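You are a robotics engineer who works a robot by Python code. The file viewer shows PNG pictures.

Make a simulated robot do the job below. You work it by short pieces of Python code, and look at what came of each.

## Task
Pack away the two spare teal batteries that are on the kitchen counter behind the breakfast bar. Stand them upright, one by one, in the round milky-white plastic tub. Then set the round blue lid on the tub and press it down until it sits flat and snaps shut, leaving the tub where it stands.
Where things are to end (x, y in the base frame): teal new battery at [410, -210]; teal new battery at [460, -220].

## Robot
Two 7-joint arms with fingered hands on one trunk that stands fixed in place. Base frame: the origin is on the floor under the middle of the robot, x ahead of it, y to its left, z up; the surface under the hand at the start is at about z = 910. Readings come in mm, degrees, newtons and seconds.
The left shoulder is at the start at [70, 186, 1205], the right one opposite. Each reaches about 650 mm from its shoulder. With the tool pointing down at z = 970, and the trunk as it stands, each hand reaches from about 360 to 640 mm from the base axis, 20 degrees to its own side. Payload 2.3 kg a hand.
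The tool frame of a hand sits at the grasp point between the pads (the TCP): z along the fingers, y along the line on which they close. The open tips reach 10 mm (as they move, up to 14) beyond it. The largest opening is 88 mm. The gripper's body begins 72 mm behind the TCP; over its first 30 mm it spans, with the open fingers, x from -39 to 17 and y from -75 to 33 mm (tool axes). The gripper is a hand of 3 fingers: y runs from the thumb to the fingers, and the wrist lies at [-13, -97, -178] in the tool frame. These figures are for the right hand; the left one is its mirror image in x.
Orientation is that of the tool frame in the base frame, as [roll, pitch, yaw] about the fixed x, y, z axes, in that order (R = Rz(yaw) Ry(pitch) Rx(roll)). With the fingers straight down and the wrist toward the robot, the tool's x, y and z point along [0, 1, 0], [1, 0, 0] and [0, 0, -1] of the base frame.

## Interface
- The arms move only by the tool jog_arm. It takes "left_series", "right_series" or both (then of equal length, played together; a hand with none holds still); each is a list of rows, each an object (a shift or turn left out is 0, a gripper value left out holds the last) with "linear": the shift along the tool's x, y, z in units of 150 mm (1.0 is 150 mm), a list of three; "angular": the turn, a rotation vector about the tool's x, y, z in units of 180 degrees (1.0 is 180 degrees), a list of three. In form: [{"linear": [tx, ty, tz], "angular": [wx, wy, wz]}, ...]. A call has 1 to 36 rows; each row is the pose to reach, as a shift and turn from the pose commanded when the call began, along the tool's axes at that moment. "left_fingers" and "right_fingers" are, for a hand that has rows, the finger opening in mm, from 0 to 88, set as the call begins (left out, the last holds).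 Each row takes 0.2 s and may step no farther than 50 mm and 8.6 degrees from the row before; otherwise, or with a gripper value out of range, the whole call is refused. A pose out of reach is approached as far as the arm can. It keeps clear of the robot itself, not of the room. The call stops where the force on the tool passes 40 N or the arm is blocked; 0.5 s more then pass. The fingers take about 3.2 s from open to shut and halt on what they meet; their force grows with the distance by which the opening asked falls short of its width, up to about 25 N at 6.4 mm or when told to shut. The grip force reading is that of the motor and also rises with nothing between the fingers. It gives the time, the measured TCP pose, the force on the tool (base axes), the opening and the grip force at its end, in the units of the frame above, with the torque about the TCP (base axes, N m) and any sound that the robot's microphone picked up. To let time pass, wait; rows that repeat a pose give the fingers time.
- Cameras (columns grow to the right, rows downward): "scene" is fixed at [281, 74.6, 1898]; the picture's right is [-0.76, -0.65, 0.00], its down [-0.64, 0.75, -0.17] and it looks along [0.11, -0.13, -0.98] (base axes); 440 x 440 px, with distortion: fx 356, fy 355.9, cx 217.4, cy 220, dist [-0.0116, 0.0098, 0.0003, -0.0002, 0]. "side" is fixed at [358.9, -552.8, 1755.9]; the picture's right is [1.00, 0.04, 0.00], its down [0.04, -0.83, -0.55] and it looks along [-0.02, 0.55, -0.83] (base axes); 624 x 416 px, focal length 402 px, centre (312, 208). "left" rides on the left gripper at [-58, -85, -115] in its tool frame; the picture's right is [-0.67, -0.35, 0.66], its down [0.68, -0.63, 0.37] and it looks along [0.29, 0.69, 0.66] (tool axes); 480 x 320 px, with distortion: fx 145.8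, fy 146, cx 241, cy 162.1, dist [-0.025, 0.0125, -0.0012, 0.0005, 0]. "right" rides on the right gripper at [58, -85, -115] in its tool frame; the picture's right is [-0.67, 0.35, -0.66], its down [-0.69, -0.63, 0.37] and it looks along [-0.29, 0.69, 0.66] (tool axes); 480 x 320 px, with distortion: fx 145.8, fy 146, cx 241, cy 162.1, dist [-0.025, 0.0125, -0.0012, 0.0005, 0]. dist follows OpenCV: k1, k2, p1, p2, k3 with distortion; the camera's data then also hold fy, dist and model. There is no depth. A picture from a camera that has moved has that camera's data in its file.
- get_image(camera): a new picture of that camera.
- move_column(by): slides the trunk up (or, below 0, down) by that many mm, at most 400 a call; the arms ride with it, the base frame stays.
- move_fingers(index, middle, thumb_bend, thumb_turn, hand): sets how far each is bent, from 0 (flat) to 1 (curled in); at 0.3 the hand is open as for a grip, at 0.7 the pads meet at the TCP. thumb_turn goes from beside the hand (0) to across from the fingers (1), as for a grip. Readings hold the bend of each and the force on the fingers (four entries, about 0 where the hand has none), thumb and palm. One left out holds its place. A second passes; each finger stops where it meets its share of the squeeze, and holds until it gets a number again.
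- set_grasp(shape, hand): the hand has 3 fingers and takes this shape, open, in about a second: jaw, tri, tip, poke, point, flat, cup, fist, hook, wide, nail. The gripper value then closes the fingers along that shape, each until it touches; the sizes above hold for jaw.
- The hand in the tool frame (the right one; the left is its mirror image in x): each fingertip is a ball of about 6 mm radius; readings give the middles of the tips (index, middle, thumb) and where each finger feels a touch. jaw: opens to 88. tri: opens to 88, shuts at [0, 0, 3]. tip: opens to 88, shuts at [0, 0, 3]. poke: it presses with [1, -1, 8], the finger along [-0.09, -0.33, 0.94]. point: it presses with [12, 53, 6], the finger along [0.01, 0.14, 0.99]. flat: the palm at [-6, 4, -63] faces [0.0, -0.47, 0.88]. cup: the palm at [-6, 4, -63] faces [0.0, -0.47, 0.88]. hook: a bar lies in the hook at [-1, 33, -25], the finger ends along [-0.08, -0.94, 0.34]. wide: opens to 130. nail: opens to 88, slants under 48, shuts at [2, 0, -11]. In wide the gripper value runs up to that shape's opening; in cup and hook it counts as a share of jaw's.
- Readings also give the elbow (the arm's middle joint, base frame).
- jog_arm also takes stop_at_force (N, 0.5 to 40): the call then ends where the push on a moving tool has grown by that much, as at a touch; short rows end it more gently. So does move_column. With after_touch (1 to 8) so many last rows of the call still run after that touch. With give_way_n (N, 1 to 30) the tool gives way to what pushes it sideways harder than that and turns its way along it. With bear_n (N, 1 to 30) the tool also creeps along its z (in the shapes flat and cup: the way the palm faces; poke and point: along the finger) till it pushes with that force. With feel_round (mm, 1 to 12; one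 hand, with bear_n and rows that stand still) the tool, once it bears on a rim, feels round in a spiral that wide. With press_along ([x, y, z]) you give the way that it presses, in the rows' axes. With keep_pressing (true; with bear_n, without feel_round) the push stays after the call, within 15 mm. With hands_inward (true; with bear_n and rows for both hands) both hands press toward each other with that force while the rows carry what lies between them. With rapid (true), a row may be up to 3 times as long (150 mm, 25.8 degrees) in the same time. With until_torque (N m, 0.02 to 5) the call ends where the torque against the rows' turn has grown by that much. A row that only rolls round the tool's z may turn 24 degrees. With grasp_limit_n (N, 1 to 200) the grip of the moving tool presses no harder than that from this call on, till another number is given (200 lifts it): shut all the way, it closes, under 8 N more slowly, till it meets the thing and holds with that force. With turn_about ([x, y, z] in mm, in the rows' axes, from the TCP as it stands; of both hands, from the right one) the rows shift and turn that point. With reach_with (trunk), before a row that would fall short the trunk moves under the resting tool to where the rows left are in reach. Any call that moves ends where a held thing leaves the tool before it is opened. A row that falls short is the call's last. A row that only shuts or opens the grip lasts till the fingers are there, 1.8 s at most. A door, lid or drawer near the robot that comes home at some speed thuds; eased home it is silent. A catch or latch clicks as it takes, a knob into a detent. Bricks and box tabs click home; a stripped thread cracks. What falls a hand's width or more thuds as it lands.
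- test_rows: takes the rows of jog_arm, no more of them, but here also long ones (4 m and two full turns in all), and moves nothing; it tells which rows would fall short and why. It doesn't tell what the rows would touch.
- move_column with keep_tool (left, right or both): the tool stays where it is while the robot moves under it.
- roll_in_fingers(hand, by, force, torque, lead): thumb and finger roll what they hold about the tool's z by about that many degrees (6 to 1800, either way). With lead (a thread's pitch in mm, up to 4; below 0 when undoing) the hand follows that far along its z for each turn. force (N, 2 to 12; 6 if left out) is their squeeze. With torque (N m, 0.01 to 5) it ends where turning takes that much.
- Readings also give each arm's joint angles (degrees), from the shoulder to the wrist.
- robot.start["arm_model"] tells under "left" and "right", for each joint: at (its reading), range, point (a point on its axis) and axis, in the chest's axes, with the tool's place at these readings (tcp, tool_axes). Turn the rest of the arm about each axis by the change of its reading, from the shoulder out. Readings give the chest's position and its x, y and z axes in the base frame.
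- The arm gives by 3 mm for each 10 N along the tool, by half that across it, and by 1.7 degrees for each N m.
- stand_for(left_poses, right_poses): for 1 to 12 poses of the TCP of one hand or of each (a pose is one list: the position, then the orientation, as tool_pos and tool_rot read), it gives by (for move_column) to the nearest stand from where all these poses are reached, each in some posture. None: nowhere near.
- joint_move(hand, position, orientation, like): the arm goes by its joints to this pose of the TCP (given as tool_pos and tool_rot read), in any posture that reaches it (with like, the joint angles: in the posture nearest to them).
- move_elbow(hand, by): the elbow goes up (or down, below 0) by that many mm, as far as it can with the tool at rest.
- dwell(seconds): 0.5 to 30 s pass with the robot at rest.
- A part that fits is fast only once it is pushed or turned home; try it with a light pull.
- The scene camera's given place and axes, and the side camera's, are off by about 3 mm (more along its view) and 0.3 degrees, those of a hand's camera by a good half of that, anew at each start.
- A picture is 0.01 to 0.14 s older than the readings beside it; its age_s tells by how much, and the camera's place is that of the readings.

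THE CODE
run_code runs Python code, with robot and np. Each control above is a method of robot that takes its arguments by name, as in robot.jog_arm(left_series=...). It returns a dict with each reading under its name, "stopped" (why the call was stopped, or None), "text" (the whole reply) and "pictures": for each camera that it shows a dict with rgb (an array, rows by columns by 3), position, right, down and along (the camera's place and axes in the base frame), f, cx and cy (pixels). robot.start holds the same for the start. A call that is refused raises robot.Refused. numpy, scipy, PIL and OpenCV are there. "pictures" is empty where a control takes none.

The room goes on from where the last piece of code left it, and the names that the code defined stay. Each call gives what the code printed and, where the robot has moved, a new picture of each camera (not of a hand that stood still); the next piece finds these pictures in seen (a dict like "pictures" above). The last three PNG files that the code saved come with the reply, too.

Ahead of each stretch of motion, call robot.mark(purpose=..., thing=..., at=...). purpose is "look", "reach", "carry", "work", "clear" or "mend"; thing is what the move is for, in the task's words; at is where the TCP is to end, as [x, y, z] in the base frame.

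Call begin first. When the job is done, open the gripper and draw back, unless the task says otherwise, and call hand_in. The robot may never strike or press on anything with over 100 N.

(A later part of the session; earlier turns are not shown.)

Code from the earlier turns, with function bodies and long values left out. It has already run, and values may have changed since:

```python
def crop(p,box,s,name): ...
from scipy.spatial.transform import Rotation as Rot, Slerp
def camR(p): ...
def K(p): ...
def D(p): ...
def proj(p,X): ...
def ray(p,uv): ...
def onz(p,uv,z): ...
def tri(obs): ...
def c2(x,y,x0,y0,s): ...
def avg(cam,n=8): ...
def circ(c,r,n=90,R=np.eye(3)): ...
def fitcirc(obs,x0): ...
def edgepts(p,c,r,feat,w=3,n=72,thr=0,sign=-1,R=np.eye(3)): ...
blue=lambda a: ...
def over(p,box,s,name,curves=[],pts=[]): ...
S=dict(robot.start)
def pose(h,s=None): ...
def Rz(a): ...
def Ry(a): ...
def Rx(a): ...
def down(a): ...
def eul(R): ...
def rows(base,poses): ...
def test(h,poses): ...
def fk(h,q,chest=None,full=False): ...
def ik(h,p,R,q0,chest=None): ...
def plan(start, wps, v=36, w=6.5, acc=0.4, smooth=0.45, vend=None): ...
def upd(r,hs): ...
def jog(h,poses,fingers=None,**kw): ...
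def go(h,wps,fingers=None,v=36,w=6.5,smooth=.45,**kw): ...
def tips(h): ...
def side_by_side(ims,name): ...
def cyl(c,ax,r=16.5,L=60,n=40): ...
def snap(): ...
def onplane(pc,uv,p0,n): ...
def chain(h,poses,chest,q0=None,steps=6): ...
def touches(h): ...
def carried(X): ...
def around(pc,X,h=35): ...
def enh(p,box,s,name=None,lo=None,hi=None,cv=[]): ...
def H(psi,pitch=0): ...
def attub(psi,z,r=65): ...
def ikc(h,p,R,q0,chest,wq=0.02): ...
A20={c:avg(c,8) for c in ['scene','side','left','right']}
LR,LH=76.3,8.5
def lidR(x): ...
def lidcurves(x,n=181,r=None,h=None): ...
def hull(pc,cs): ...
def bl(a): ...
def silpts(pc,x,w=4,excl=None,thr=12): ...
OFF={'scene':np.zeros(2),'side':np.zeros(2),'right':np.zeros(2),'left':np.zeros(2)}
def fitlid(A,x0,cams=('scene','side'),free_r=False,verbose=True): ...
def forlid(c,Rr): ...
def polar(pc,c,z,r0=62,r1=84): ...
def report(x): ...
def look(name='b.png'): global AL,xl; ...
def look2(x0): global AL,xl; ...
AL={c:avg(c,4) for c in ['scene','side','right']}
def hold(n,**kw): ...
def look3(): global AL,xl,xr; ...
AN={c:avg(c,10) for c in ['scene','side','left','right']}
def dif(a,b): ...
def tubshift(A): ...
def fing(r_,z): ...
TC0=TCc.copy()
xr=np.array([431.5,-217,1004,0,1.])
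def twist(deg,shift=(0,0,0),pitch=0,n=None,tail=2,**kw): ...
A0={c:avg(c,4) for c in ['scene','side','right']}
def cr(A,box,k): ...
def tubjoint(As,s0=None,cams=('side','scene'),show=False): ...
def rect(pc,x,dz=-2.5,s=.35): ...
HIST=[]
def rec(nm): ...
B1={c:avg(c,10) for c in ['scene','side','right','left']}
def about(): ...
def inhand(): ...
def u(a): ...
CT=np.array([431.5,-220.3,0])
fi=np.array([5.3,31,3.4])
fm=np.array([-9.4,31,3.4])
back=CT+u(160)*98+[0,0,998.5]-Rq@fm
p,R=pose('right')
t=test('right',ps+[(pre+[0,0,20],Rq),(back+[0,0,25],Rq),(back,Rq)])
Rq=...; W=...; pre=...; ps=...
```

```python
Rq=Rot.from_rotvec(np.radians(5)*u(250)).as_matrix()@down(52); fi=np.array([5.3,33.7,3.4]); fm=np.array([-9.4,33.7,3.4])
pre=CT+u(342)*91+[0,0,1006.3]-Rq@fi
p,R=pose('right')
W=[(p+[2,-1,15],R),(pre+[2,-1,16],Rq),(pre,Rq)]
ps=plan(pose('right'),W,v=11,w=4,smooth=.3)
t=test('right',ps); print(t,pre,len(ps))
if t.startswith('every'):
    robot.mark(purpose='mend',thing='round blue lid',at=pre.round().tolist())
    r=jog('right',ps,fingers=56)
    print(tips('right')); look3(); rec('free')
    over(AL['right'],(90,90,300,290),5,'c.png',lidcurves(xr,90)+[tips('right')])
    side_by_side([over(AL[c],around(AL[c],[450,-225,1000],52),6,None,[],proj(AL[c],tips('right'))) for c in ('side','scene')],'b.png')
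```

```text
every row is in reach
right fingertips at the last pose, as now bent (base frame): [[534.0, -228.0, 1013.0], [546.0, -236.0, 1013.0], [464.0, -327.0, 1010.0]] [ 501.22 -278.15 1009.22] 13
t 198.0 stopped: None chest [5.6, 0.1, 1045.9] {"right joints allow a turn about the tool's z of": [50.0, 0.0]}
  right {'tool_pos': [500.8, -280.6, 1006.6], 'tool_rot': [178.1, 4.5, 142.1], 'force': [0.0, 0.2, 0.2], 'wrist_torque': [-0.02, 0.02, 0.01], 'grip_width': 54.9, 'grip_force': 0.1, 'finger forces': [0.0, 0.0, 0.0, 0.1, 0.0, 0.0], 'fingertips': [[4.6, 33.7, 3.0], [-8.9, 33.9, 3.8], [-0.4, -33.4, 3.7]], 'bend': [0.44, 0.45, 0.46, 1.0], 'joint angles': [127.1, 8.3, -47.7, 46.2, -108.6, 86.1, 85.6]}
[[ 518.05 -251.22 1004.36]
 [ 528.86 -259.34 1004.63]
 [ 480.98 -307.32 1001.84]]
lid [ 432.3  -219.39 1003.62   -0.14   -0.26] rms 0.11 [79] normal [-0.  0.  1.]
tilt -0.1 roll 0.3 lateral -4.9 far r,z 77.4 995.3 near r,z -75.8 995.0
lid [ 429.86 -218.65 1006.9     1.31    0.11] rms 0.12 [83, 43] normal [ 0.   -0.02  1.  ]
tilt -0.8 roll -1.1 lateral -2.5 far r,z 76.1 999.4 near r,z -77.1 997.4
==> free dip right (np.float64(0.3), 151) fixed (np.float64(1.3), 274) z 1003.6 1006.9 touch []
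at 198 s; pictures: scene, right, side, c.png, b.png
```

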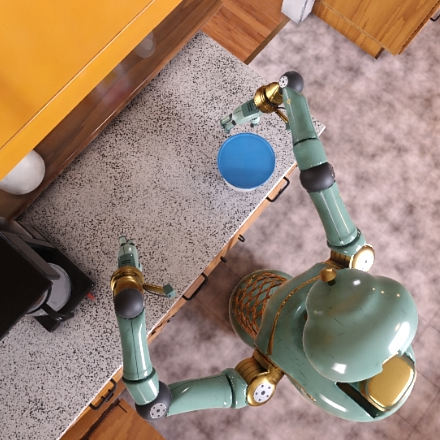

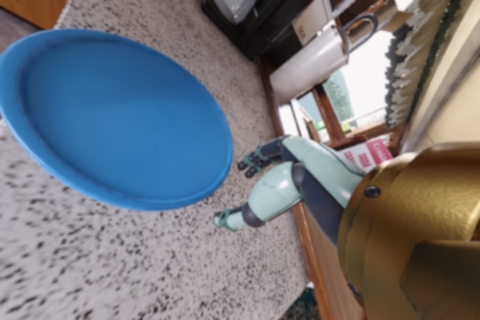

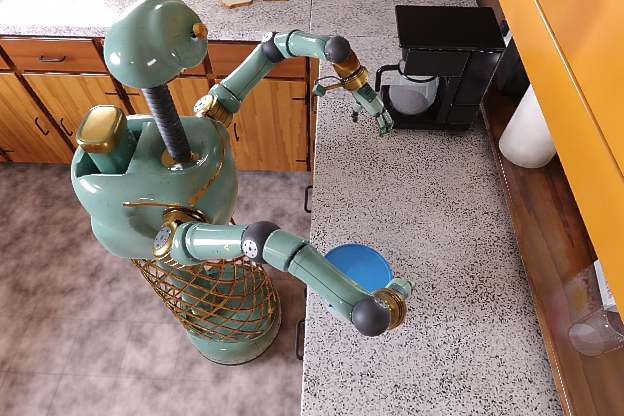

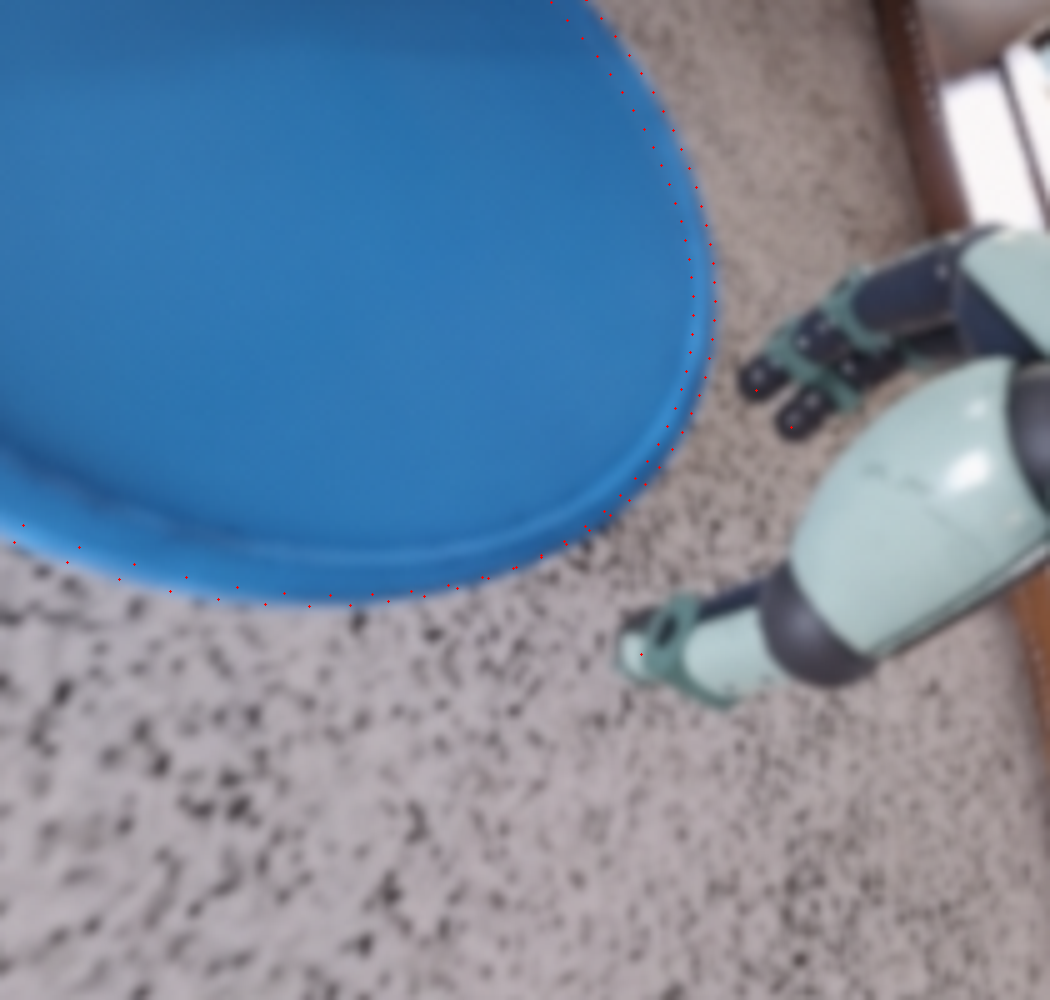

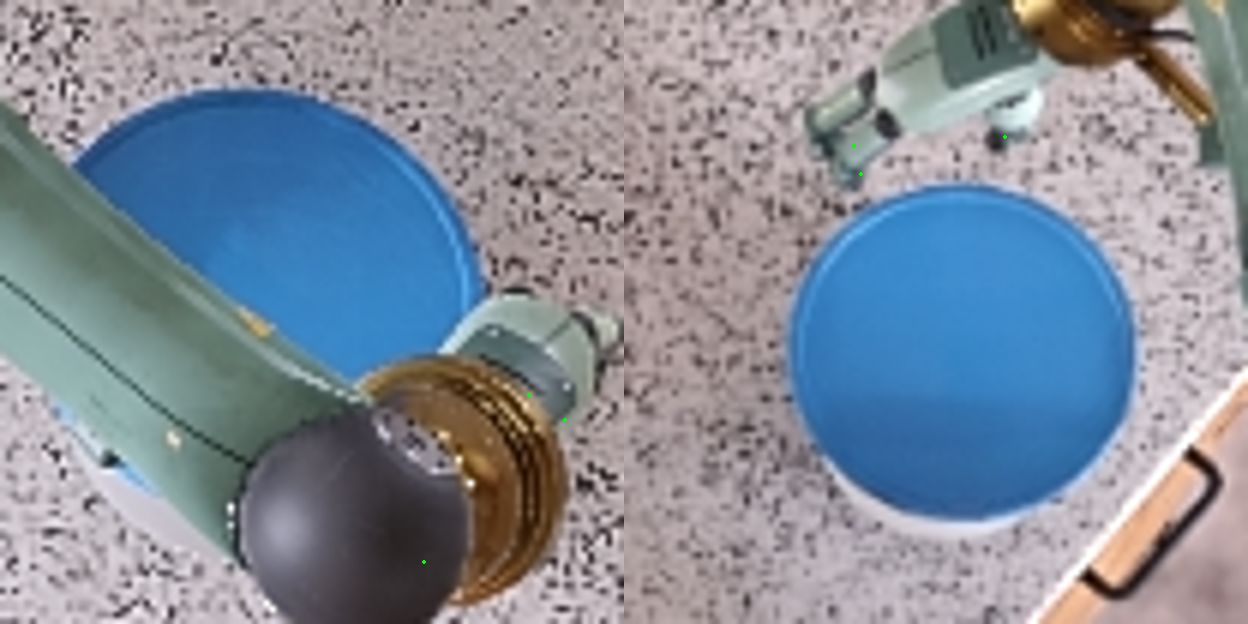

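```python
F0=AL; fi=np.array(S['right_fingertips'][0])
c=np.array([431.7,-219.5,0.]); W=[]
def Rl(a,lean,pit): return Rot.from_rotvec(np.radians(lean)*u(250)).as_matrix()@down(a)@Rx(pit)
N=5
for i in range(N+1):
    s=i/N; ph=340+11*s
    if i: c=c-20/N*u(ph-5.5/N)
    Rr=Rl(53+10*s,5-1*s,4+4*s); W.append((c+82.6*u(ph)+[0,0,1006.4+3*s]-Rr@fi,Rr))
ps=plan(pose('right'),W,v=4.5,w=2.2,smooth=.3); print(c,len(ps))
t=test('right',ps); print(t)
if t.startswith('every'):
    robot.mark(purpose='mend',thing='round blue lid',at=W[-1][0].round().tolist())
    r=jog('right',ps,stop_at_force=4)
    print(tips('right'))
    xr=np.r_[c[0],c[1],1003,-.5,-2]; xl=np.r_[c[0]-2,c[1]+1,1007.5,-.5,-2]
    look3(); rec('out')
    side_by_side([over(AL[c_],around(AL[c_],[430,-220,1000],52),6,None,lidcurves(xl,60),proj(AL[c_],tips('right'))) for c_ in ('side','scene')],'b.png')
    over(AL['right'],(0,10,300,260),4,'c.png',lidcurves(xr,90)+[tips('right')])
```

```text
[ 412.37 -214.5     0.  ] 10
every row is in reach
right fingertips at the last pose, as now bent (base frame): [[495.0, -225.0, 1010.0], [507.0, -232.0, 1010.0], [468.0, -287.0, 1019.0]]
t 200.6 stopped: None chest [5.7, 0.3, 1045.9] {"right joints allow a turn about the tool's z of": [40.0, 0.0]}
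  right {'tool_pos': [484.8, -257.4, 1017.8], 'tool_rot': [-172.6, 3.8, 152.8], 'force': [0.6, 0.6, 0.1], 'wrist_torque': [0.01, -0.02, -0.01], 'grip_width': 54.9, 'grip_force': 0.1, 'finger forces': [0.0, 0.0, 0.0, 0.0, 0.0, 0.0], 'fingertips': [[4.6, 33.7, 3.0], [-8.9, 33.9, 3.8], [-0.4, -33.4, 3.7]], 'bend': [0.44, 0.45, 0.46, 1.0], 'joint angles': [126.1, 4.6, -49.4, 38.5, -113.9, 94.6, 86.5]}
[[ 496.25 -226.14 1010.2 ]
 [ 508.32 -232.24 1010.27]
 [ 469.76 -287.45 1018.46]]
lid [ 414.98 -212.09 1001.57   -1.95   -5.01] rms 0.14 [83] normal [-0.09  0.03  1.  ]
tilt -2.6 roll 4.7 lateral 11.2 far r,z 69.1 996.5 near r,z -83.9 989.7
lid [ 414.17 -211.39 1006.91   -1.48   -3.33] rms 0.17 [81, 60] normal [-0.06  0.03  1.  ]
tilt -1.6 roll 3.3 lateral 12.5 far r,z 68.8 1000.6 near r,z -84.3 996.3
==> out dip right (np.float64(5.4), 158) fixed (np.float64(3.6), 156) z 1001.6 1006.9 touch []
at 201 s; pictures: scene, right, side, b.png, c.png
```

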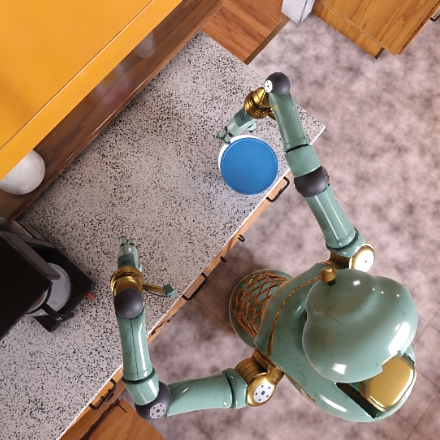

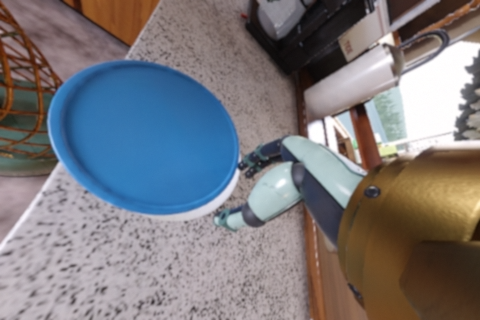

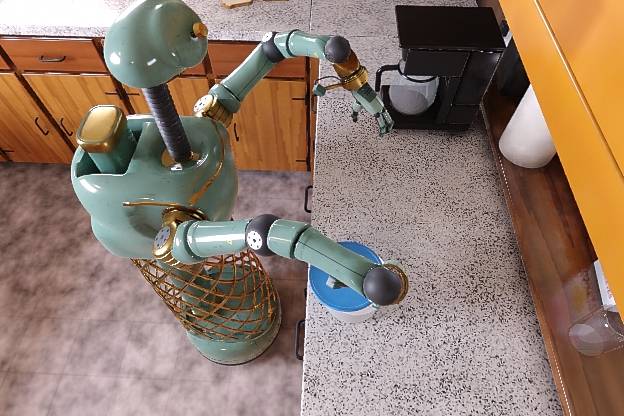

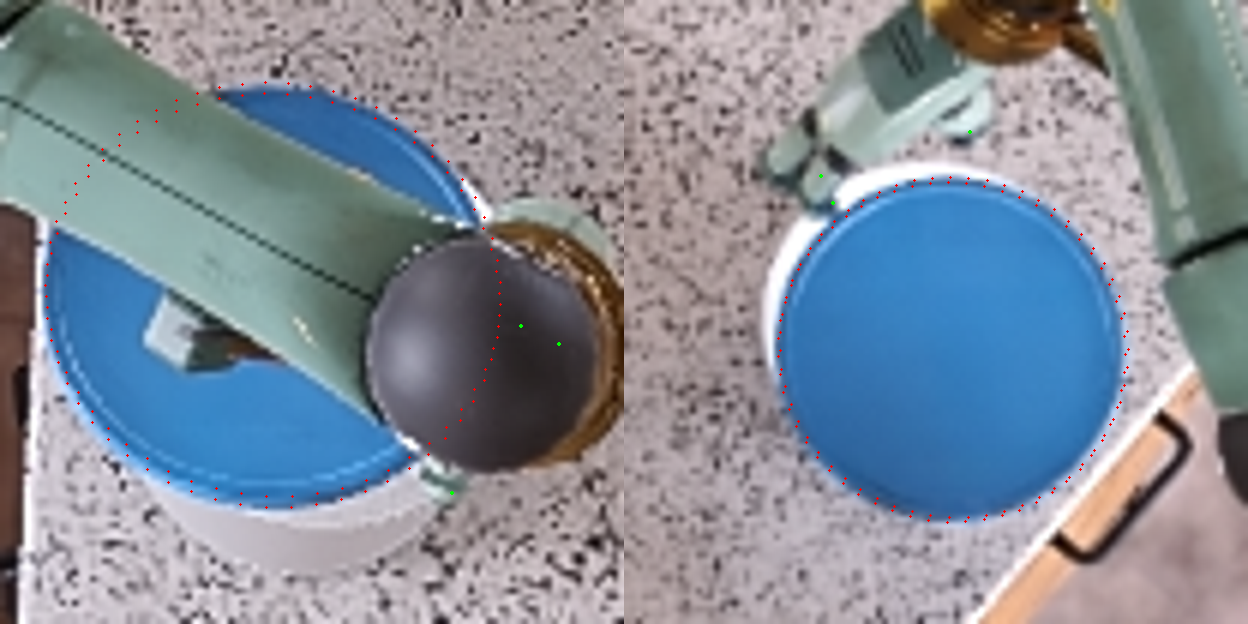

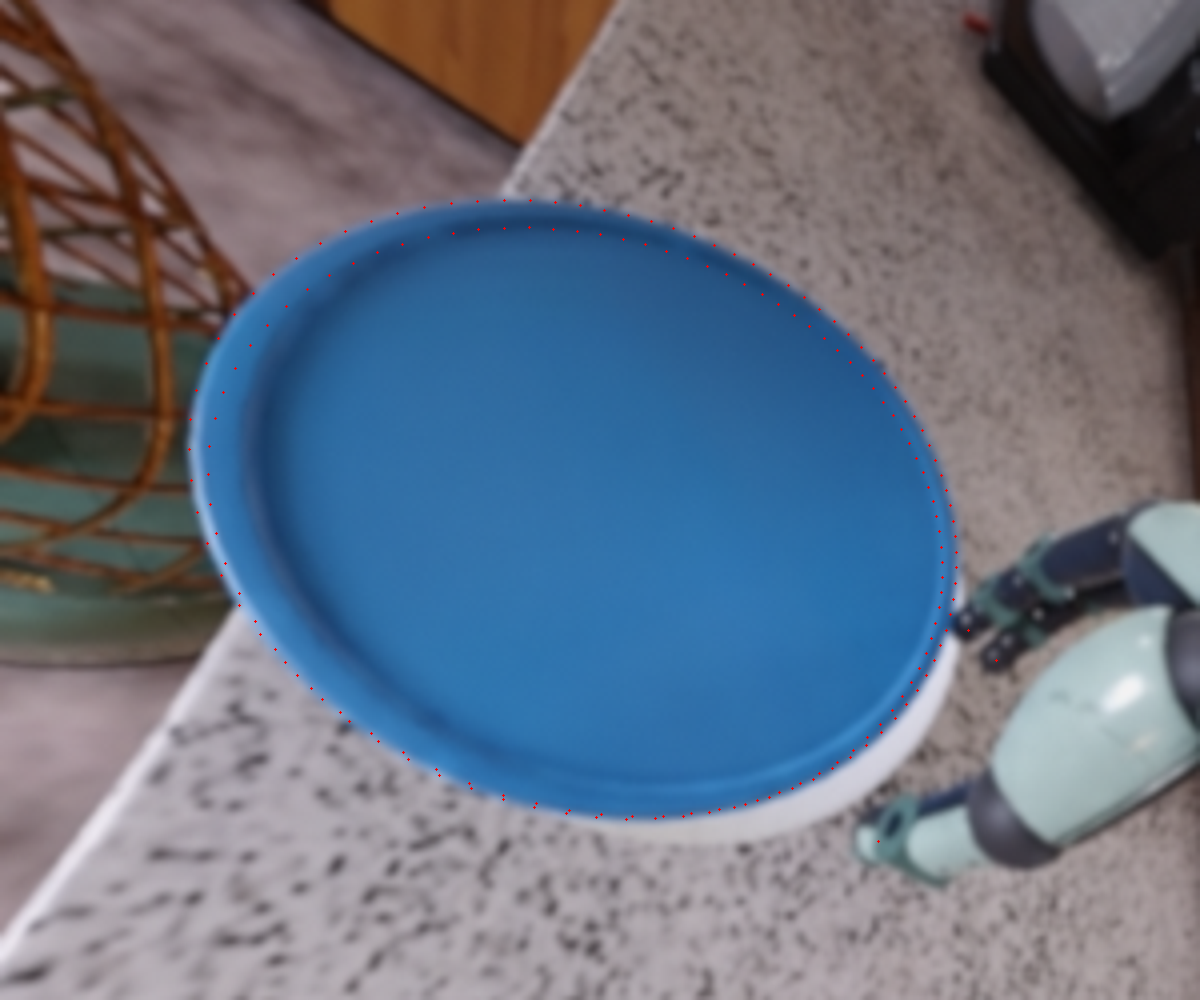

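```python
F1={c_:avg(c_,8) for c_ in ['scene','side','right']}
As=[A20,AN,A0,B1,HIST[-3][1],F0,F1]
sh=tubjoint(As,[[0,0],[-.9,-1],[-2.6,-2.5],[-.7,-3.5]]+[[.2,-4.3]]*3); print(sh)
xl,_=fitlid(F1,xl); xr,_=fitlid(F1,xr,('right',))
TCc=np.r_[TC0[:2]+sh[-1],998]; cb=xl[:3]-LH*lidR(xl)[:,2]; o_=cb[:2]-TCc[:2]; print(TCc,o_,np.hypot(*o_),np.degrees(np.arctan2(o_[1],o_[0])))
o=[]
for c_ in ('side','scene'):
    o.append(over(F1[c_],around(F1[c_],[455,-235,1000],30),11,None,[],proj(F1[c_],circ(TCc,74,50))+OFF[c_]))
side_by_side(o,'b.png')
over(F1['right'],(130,130,260,235),9,'c.png',[circ([433.3,-219.5,993.6],74,120)])
```

```text
[[ 0.    0.  ]
 [-0.49 -0.83]
 [-2.17 -2.31]
 [-0.33 -3.4 ]
 [ 0.63 -4.61]
 [ 4.98 -9.24]
 [ 0.41 -4.53]]
lid [ 414.16 -211.35 1006.81   -1.56   -3.45] rms 0.18 [81, 61] normal [-0.06  0.03  1.  ]
lid [ 414.97 -212.12 1001.58   -1.95   -5.04] rms 0.12 [84] normal [-0.09  0.03  1.  ]
[ 431.31 -218.23  998.  ] [-16.64   6.65] 17.915322716426882 158.2224316724287
at 201 s; pictures: b.png, c.png
```

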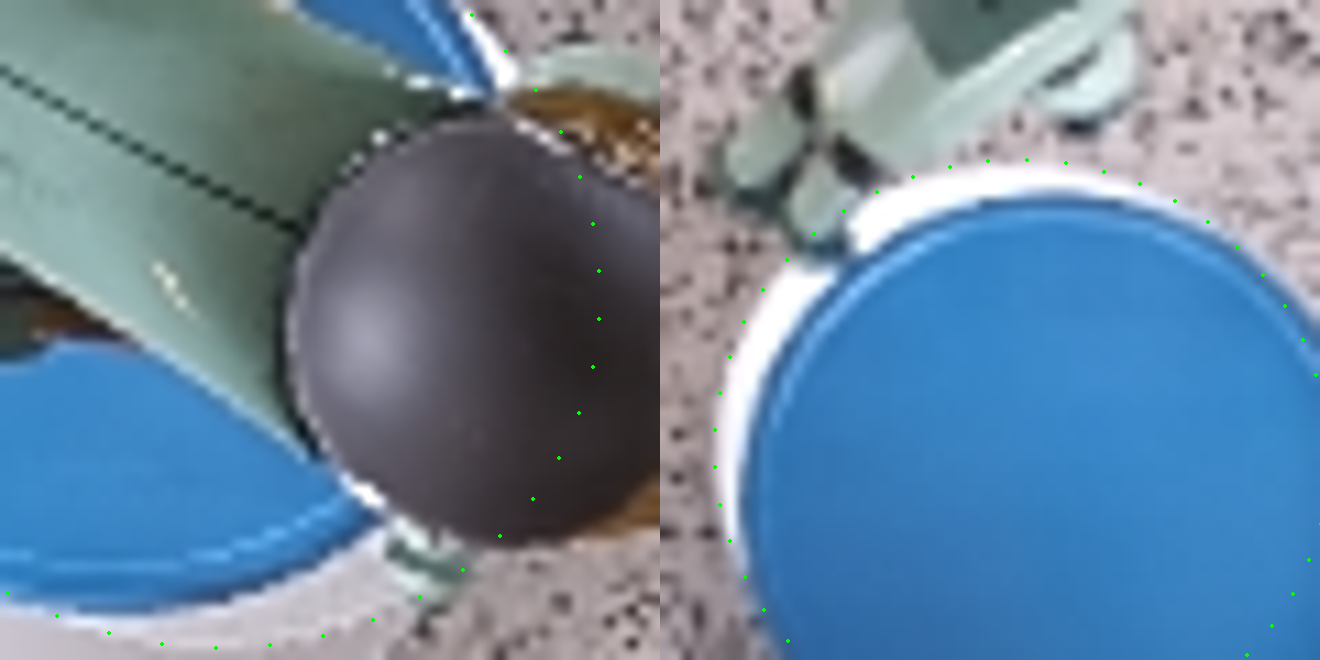

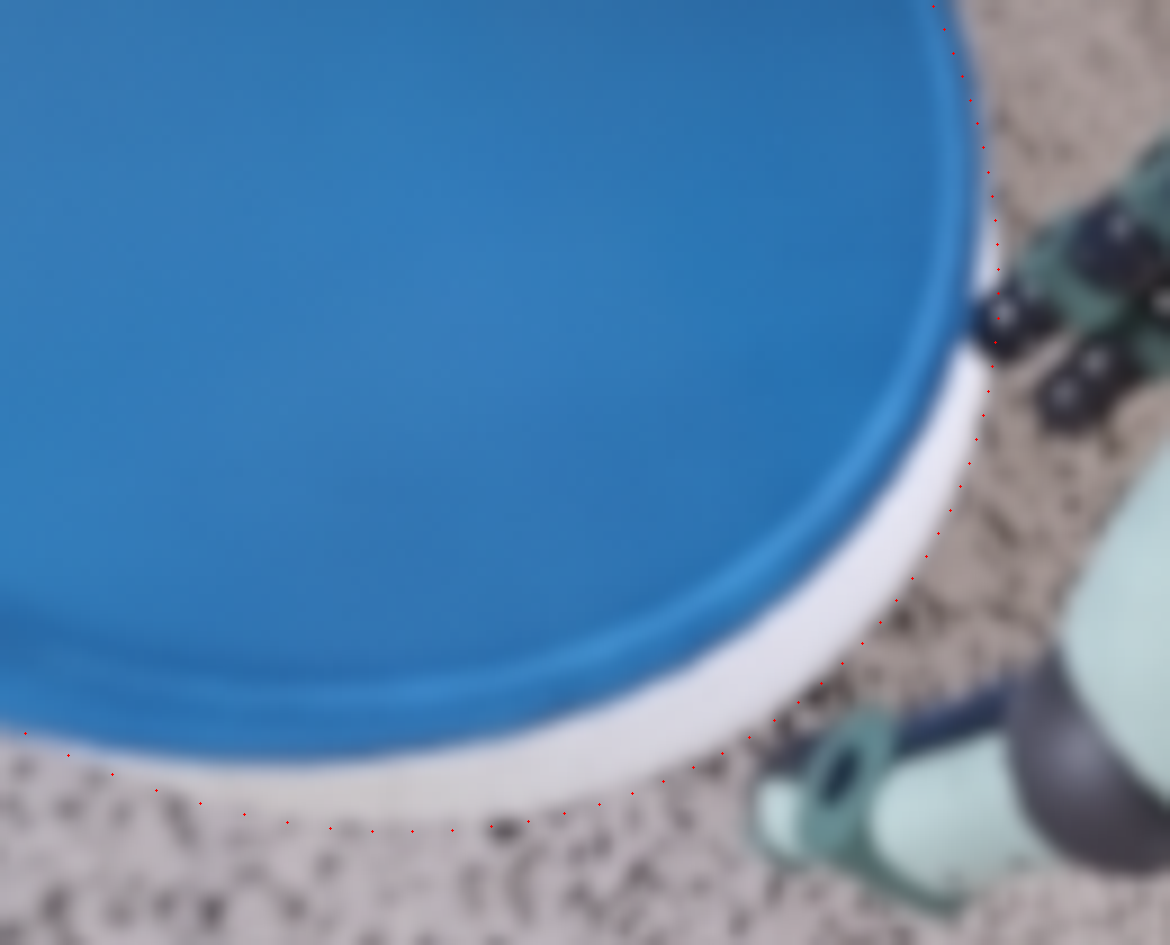

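```python
fm=np.array(S['right_fingertips'][1]); Rb=down(62)@Rx(3)
cL=np.array([415.,-212.8,0]); pb=cL+91*u(158)+[0,0,998.5]-Rb@fm
p,R=pose('right')
W=[(p+u(350)*5+[0,0,4],R),(p+u(350)*3+[0,0,24],R),(pb+u(158)*4+[0,0,27],Rb),(pb,Rb)]
ps=plan(pose('right'),W,v=22,w=4,smooth=.22)
t=test('right',ps+[(pb+u(338)*28,Rb)]); print(t,pb,len(ps)); print(np.array([a+b@fm for a,b in ps]).round())
if t.startswith('every'):
    robot.mark(purpose='mend',thing='round blue lid',at=pb.round().tolist())
    r=jog('right',ps)
    print(tips('right'))
    AL={c_:avg(c_,4) for c_ in ['scene','side','right']}
    xl,_=fitlid(AL,xl)
    side_by_side([over(AL[c_],around(AL[c_],[380,-200,1000],52),6,None,lidcurves(xl,60),proj(AL[c_],tips('right'))) for c_ in ('side','scene')],'b.png')
    over(AL['right'],(170,110,340,280),6,'c.png',lidcurves(xr,90)+[tips('right')])
```

```text
every row is in reach
right fingertips at the last pose, as now bent (base frame): [[343.0, -182.0, 998.0], [355.0, -189.0, 998.0], [316.0, -244.0, 1002.0]] [ 306.97 -204.25 1004.07] 14
[[ 511. -233. 1014.]
 [ 512. -233. 1027.]
 [ 498. -229. 1034.]
 [ 478. -223. 1033.]
 [ 458. -217. 1032.]
 [ 438. -211. 1031.]
 [ 419. -205. 1030.]
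 [ 399. -199. 1029.]
 [ 379. -193. 1028.]
 [ 359. -187. 1027.]
 [ 340. -181. 1026.]
 [ 328. -178. 1018.]
 [ 330. -178. 1004.]
 [ 331. -179.  998.]]
t 204.4 stopped: None chest [5.2, 0.4, 1046.3] {"right joints allow a turn about the tool's z of": [0.0, -110.0]}
  right {'tool_pos': [306.1, -204.6, 1003.1], 'tool_rot': [-176.8, 0.0, 151.8], 'force': [0.0, 0.4, 0.2], 'wrist_torque': [-0.03, 0.01, 0.0], 'grip_width': 54.9, 'grip_force': 0.1, 'finger forces': [0.0, 0.0, 0.0, 0.0, 0.0, 0.1], 'fingertips': [[4.6, 33.7, 3.0], [-8.9, 33.9, 3.8], [-0.4, -33.4, 3.7]], 'bend': [0.44, 0.45, 0.46, 1.0], 'joint angles': [164.3, -18.2, -44.8, 118.6, -123.2, 82.5, 55.1]}
[[ 317.87 -172.92  998.22]
 [ 329.84 -179.16  997.41]
 [ 290.6  -234.36 1001.27]]
lid [ 413.89 -211.25 1006.89   -2.58   -5.15] rms 0.2 [92, 92] normal [-0.09  0.04  0.99]
at 204 s; pictures: scene, right, side, b.png, c.png
```

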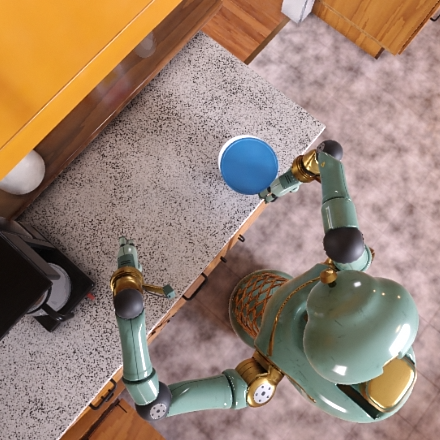

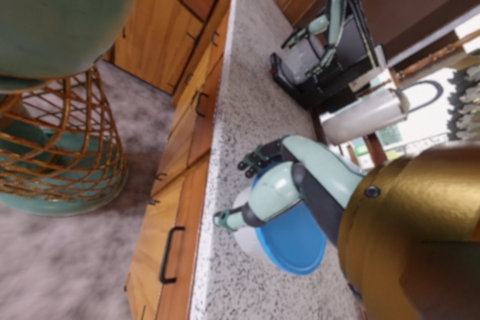

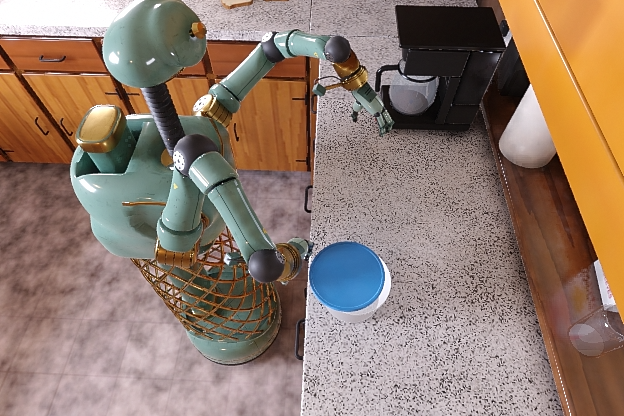

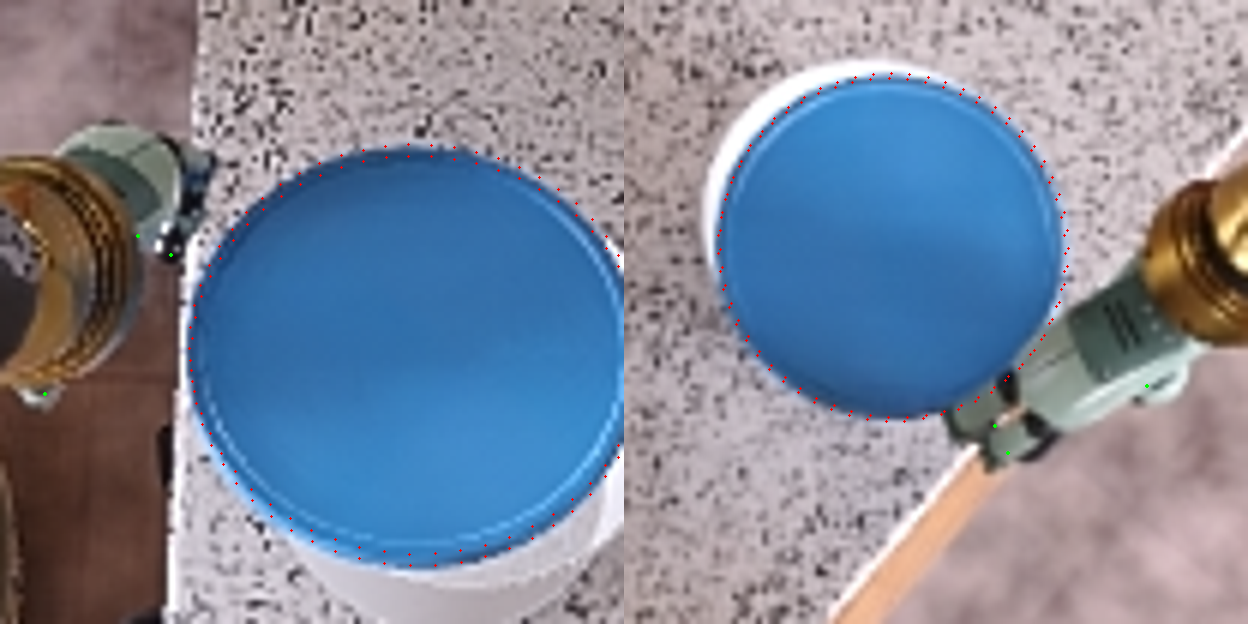

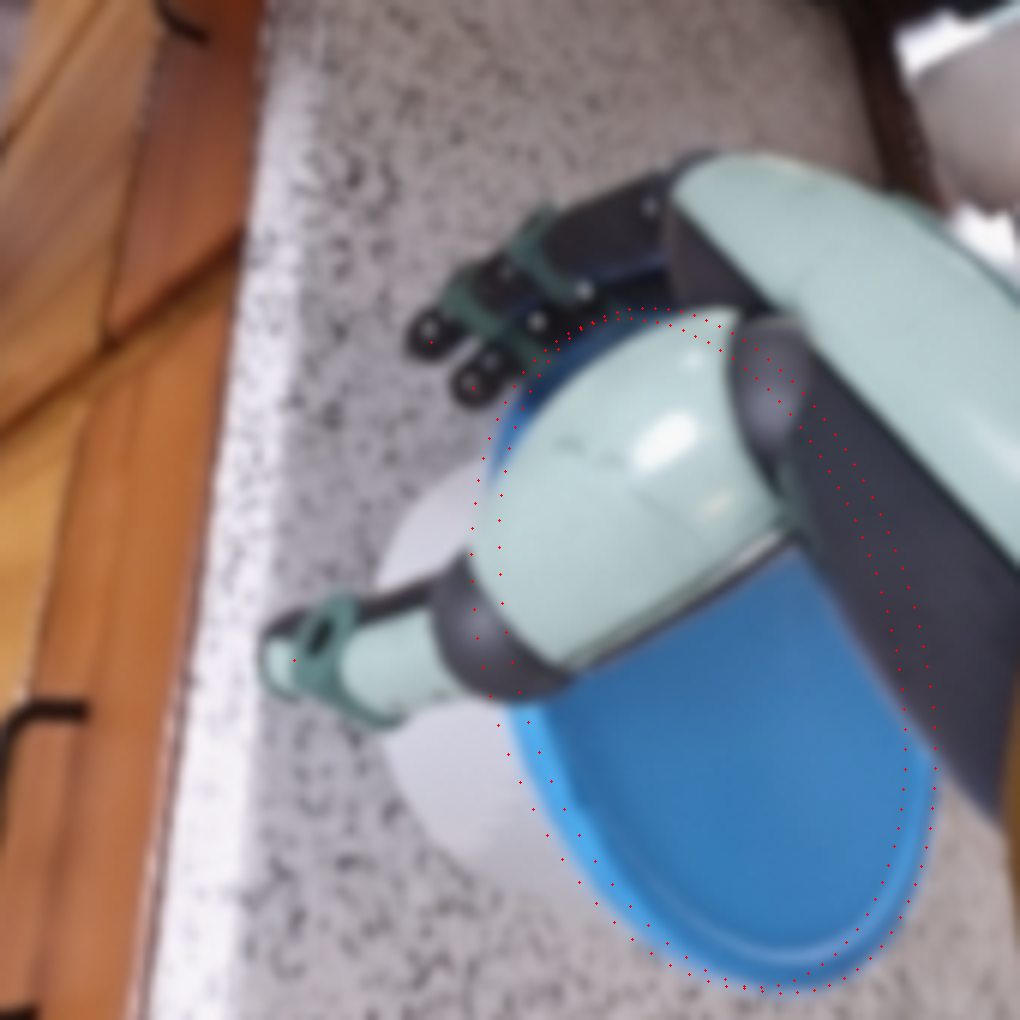

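```python
G0=AL
p,R=pose('right'); robot.mark(purpose='mend',thing='round blue lid',at=(p+27*u(338)).round().tolist())
ds=[2.5,6.5,10.5,14.5,18,21,23.3,25,26.2,27]
r=jog('right',[(p+d*u(338)+[0,0,1.3*d/27],R) for d in ds],stop_at_force=4)
print(r['text'][-500:]); print(tips('right'),touches('right'))
def look4(x0):
    global AL,xl,sh
    AL={c_:avg(c_,6) for c_ in ['scene','side','right']}
    xl,_=fitlid(AL,np.array(x0,float))
    sh=tubjoint([A20,AN,A0,F1,G0,AL],[[0,0],[-.9,-1],[-2.6,-2.5]]+[[.4,-4.5]]*3)
    cb=xl[:3]-LH*lidR(xl)[:,2]; print('tub',sh[-2:],'offset',(cb[:2]-TC0[:2]-sh[-1]).round(2))
    side_by_side([over(AL[c_],around(AL[c_],[420,-215,1000],52),6,None,[],proj(AL[c_],tips('right'))) for c_ in ('side','scene')],'b.png')
    over(AL['right'],(170,110,340,280),6,'c.png',[tips('right')])
look4([431,-218,1005,-.5,-1.5])
```

```text
t 206.7 stopped: None chest [4.7, 0.7, 1046.3] {'right_touch': [None, [-13.8, 34.7, 1.7], None], "right joints allow a turn about the tool's z of": [10.0, -110.0]}
  right {'tool_pos': [330.4, -213.3, 1004.4], 'tool_rot': [-176.7, 0.0, 151.9], 'force': [-1.1, 0.3, -0.4], 'wrist_torque': [0.03, 0.02, 0.02], 'grip_width': 54.7, 'grip_force': 0.0, 'finger forces': [0.0, 1.1, 0.0, 0.0, 0.0, 0.0], 'fingertips': [[4.6, 33.7, 3.0], [-8.9, 33.9, 3.8], [-0.4, -33.4, 3.7]], 'bend': [0.44, 0.45, 0.46, 1.0], 'joint angles': [159.7, -14.8, -44.7, 110.5, -122.4, 83.1, 57.7]}
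.0]
right_finger forces: [0.0, 1.1, 0.0, 0.0, 0.0, 0.0]
right_fingertips: [[4.6, 33.7, 3.0], [-8.9, 33.9, 3.8], [-0.4, -33.4, 3.7]]
right_touch: [-, [-13.8, 34.7, 1.7], -]
right_joint angles: [159.7, -14.8, -44.7, 110.5, -122.4, 83.1, 57.7]
right_elbow: [165.0, -142.8, 1253.7]
right joints allow a turn about the tool's z of: [10.0, -110.0]
trunk travel left (down, up): [-604.0, 236.0]
chest position: [4.7, 0.7, 1046.3]
chest axes: [[1.0, 0.0, -0.0038], [0.0, 1.0, -0.0009], [0.0038, 0.0009, 1.0]]
[[ 342.11 -181.61  999.47]
 [ 354.09 -187.83  998.65]
 [ 314.95 -243.09 1002.63]] [None, array([ 358.84, -189.33, 1000.71]), None]
lid [ 429.2  -217.65 1006.71   -1.66   -3.19] rms 0.18 [76, 89] normal [-0.06  0.03  1.  ]
tub [[ 0.4  -4.55]
 [ 0.65 -4.66]] offset [-1.88  0.46]
at 207 s; pictures: scene, right, side, b.png, c.png
```

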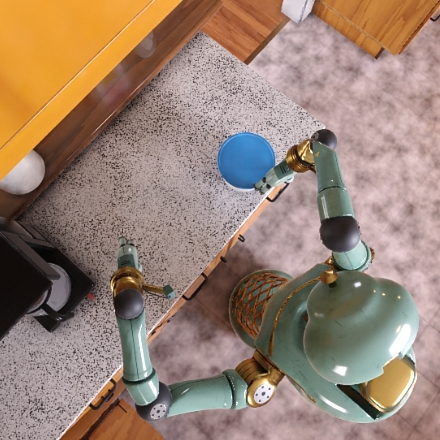

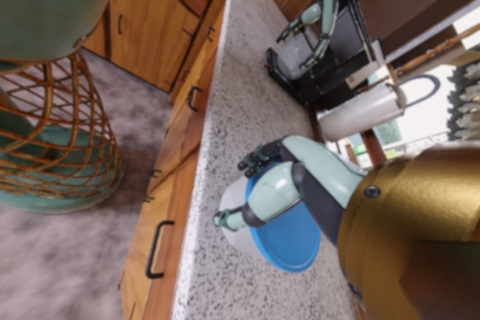

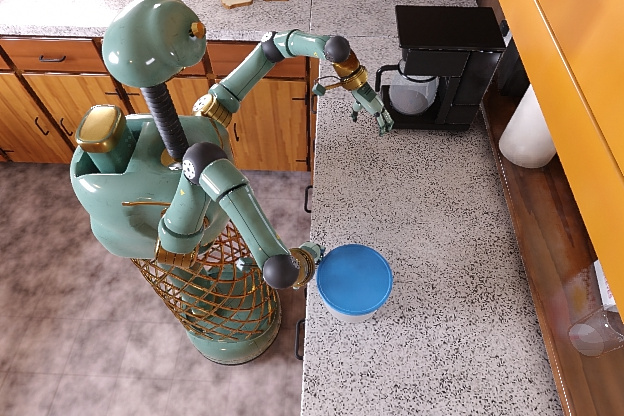

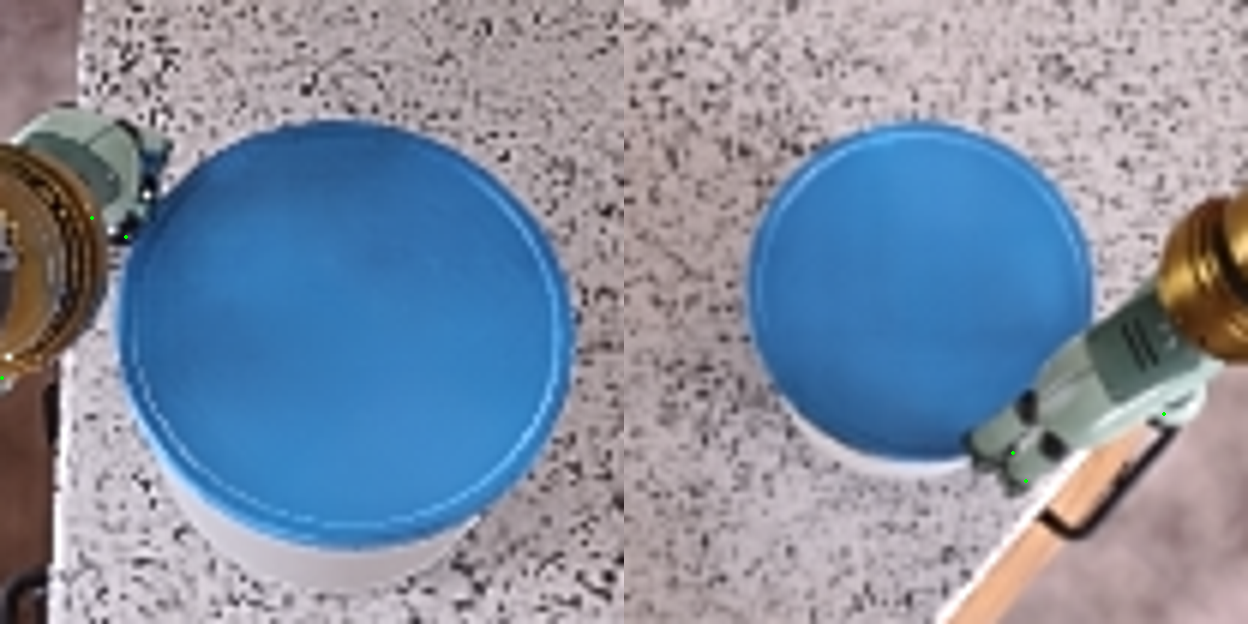

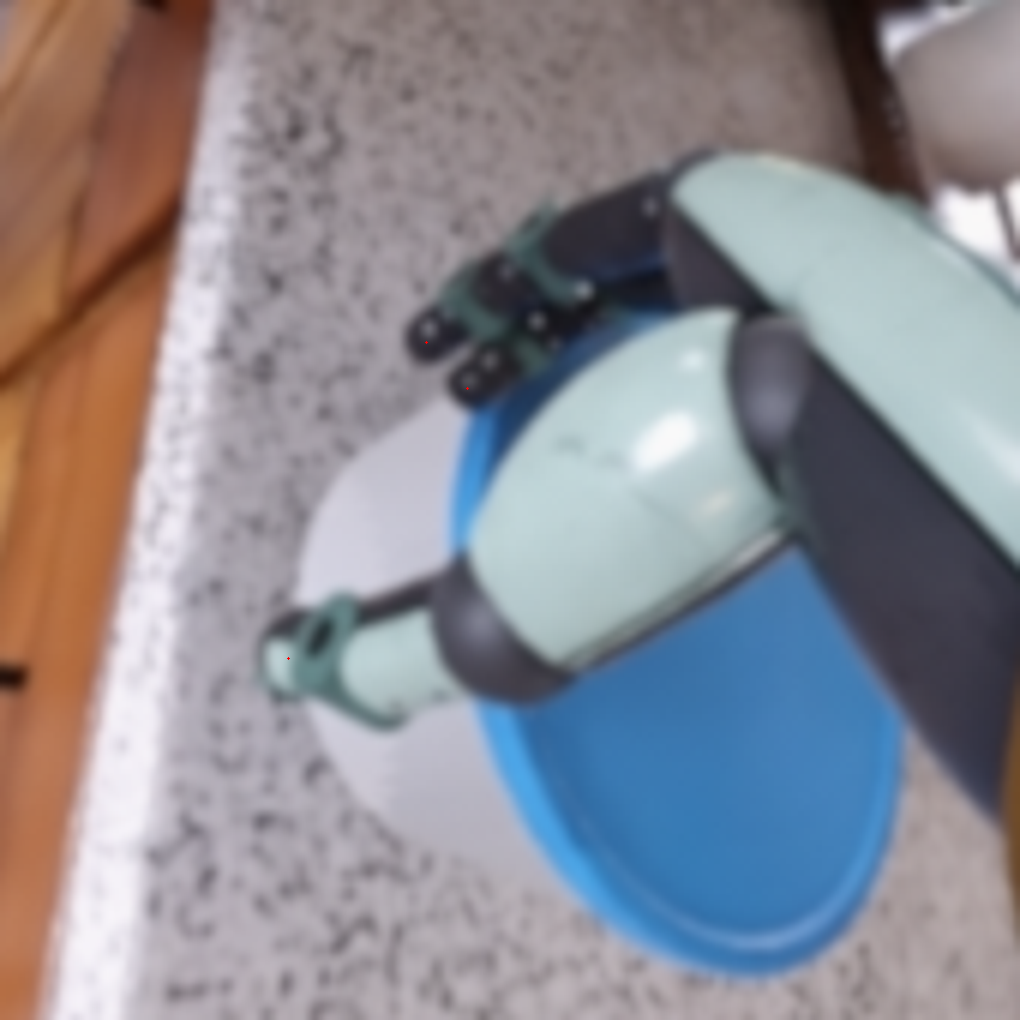

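```python
G1=AL
p,R=pose('right')
r=jog('right',[(p+1.6*s*u(340)+[0,0,3.6*s],R) for s in np.linspace(0,1,8)[1:]])
print(tips('right'),touches('right'))
look4([431,-218,1006,-.5,-1.])
```

```text
t 208.2 stopped: None chest [4.9, 0.5, 1046.3] {'right_touch': [None, [-14.9, 34.9, 2.8], None], "right joints allow a turn about the tool's z of": [10.0, -110.0]}
  right {'tool_pos': [331.0, -213.7, 1008.0], 'tool_rot': [-176.7, 0.0, 151.9], 'force': [-0.5, -0.9, -0.4], 'wrist_torque': [0.0, 0.02, 0.04], 'grip_width': 56.2, 'grip_force': 0.0, 'finger forces': [0.0, 0.8, 0.0, 0.0, 0.1, 0.0], 'fingertips': [[4.6, 33.7, 3.0], [-9.5, 34.0, 4.7], [0.6, -34.3, 2.5]], 'bend': [0.44, 0.44, 0.45, 0.99], 'joint angles': [159.8, -14.7, -44.9, 109.5, -122.6, 83.8, 58.5]}
[[ 342.71 -182.01 1003.07]
 [ 355.24 -188.47 1001.35]
 [ 314.27 -243.75 1007.48]] [None, array([ 360.48, -190.13, 1003.2 ]), None]
lid [ 431.54 -218.66 1007.43   -0.92   -1.71] rms 0.15 [76, 91] normal [-0.03  0.02  1.  ]
tub [[ 0.31 -4.51]
 [ 2.58 -5.42]] offset [-1.69  0.32]
at 208 s; pictures: scene, right, side, b.png, c.png
```

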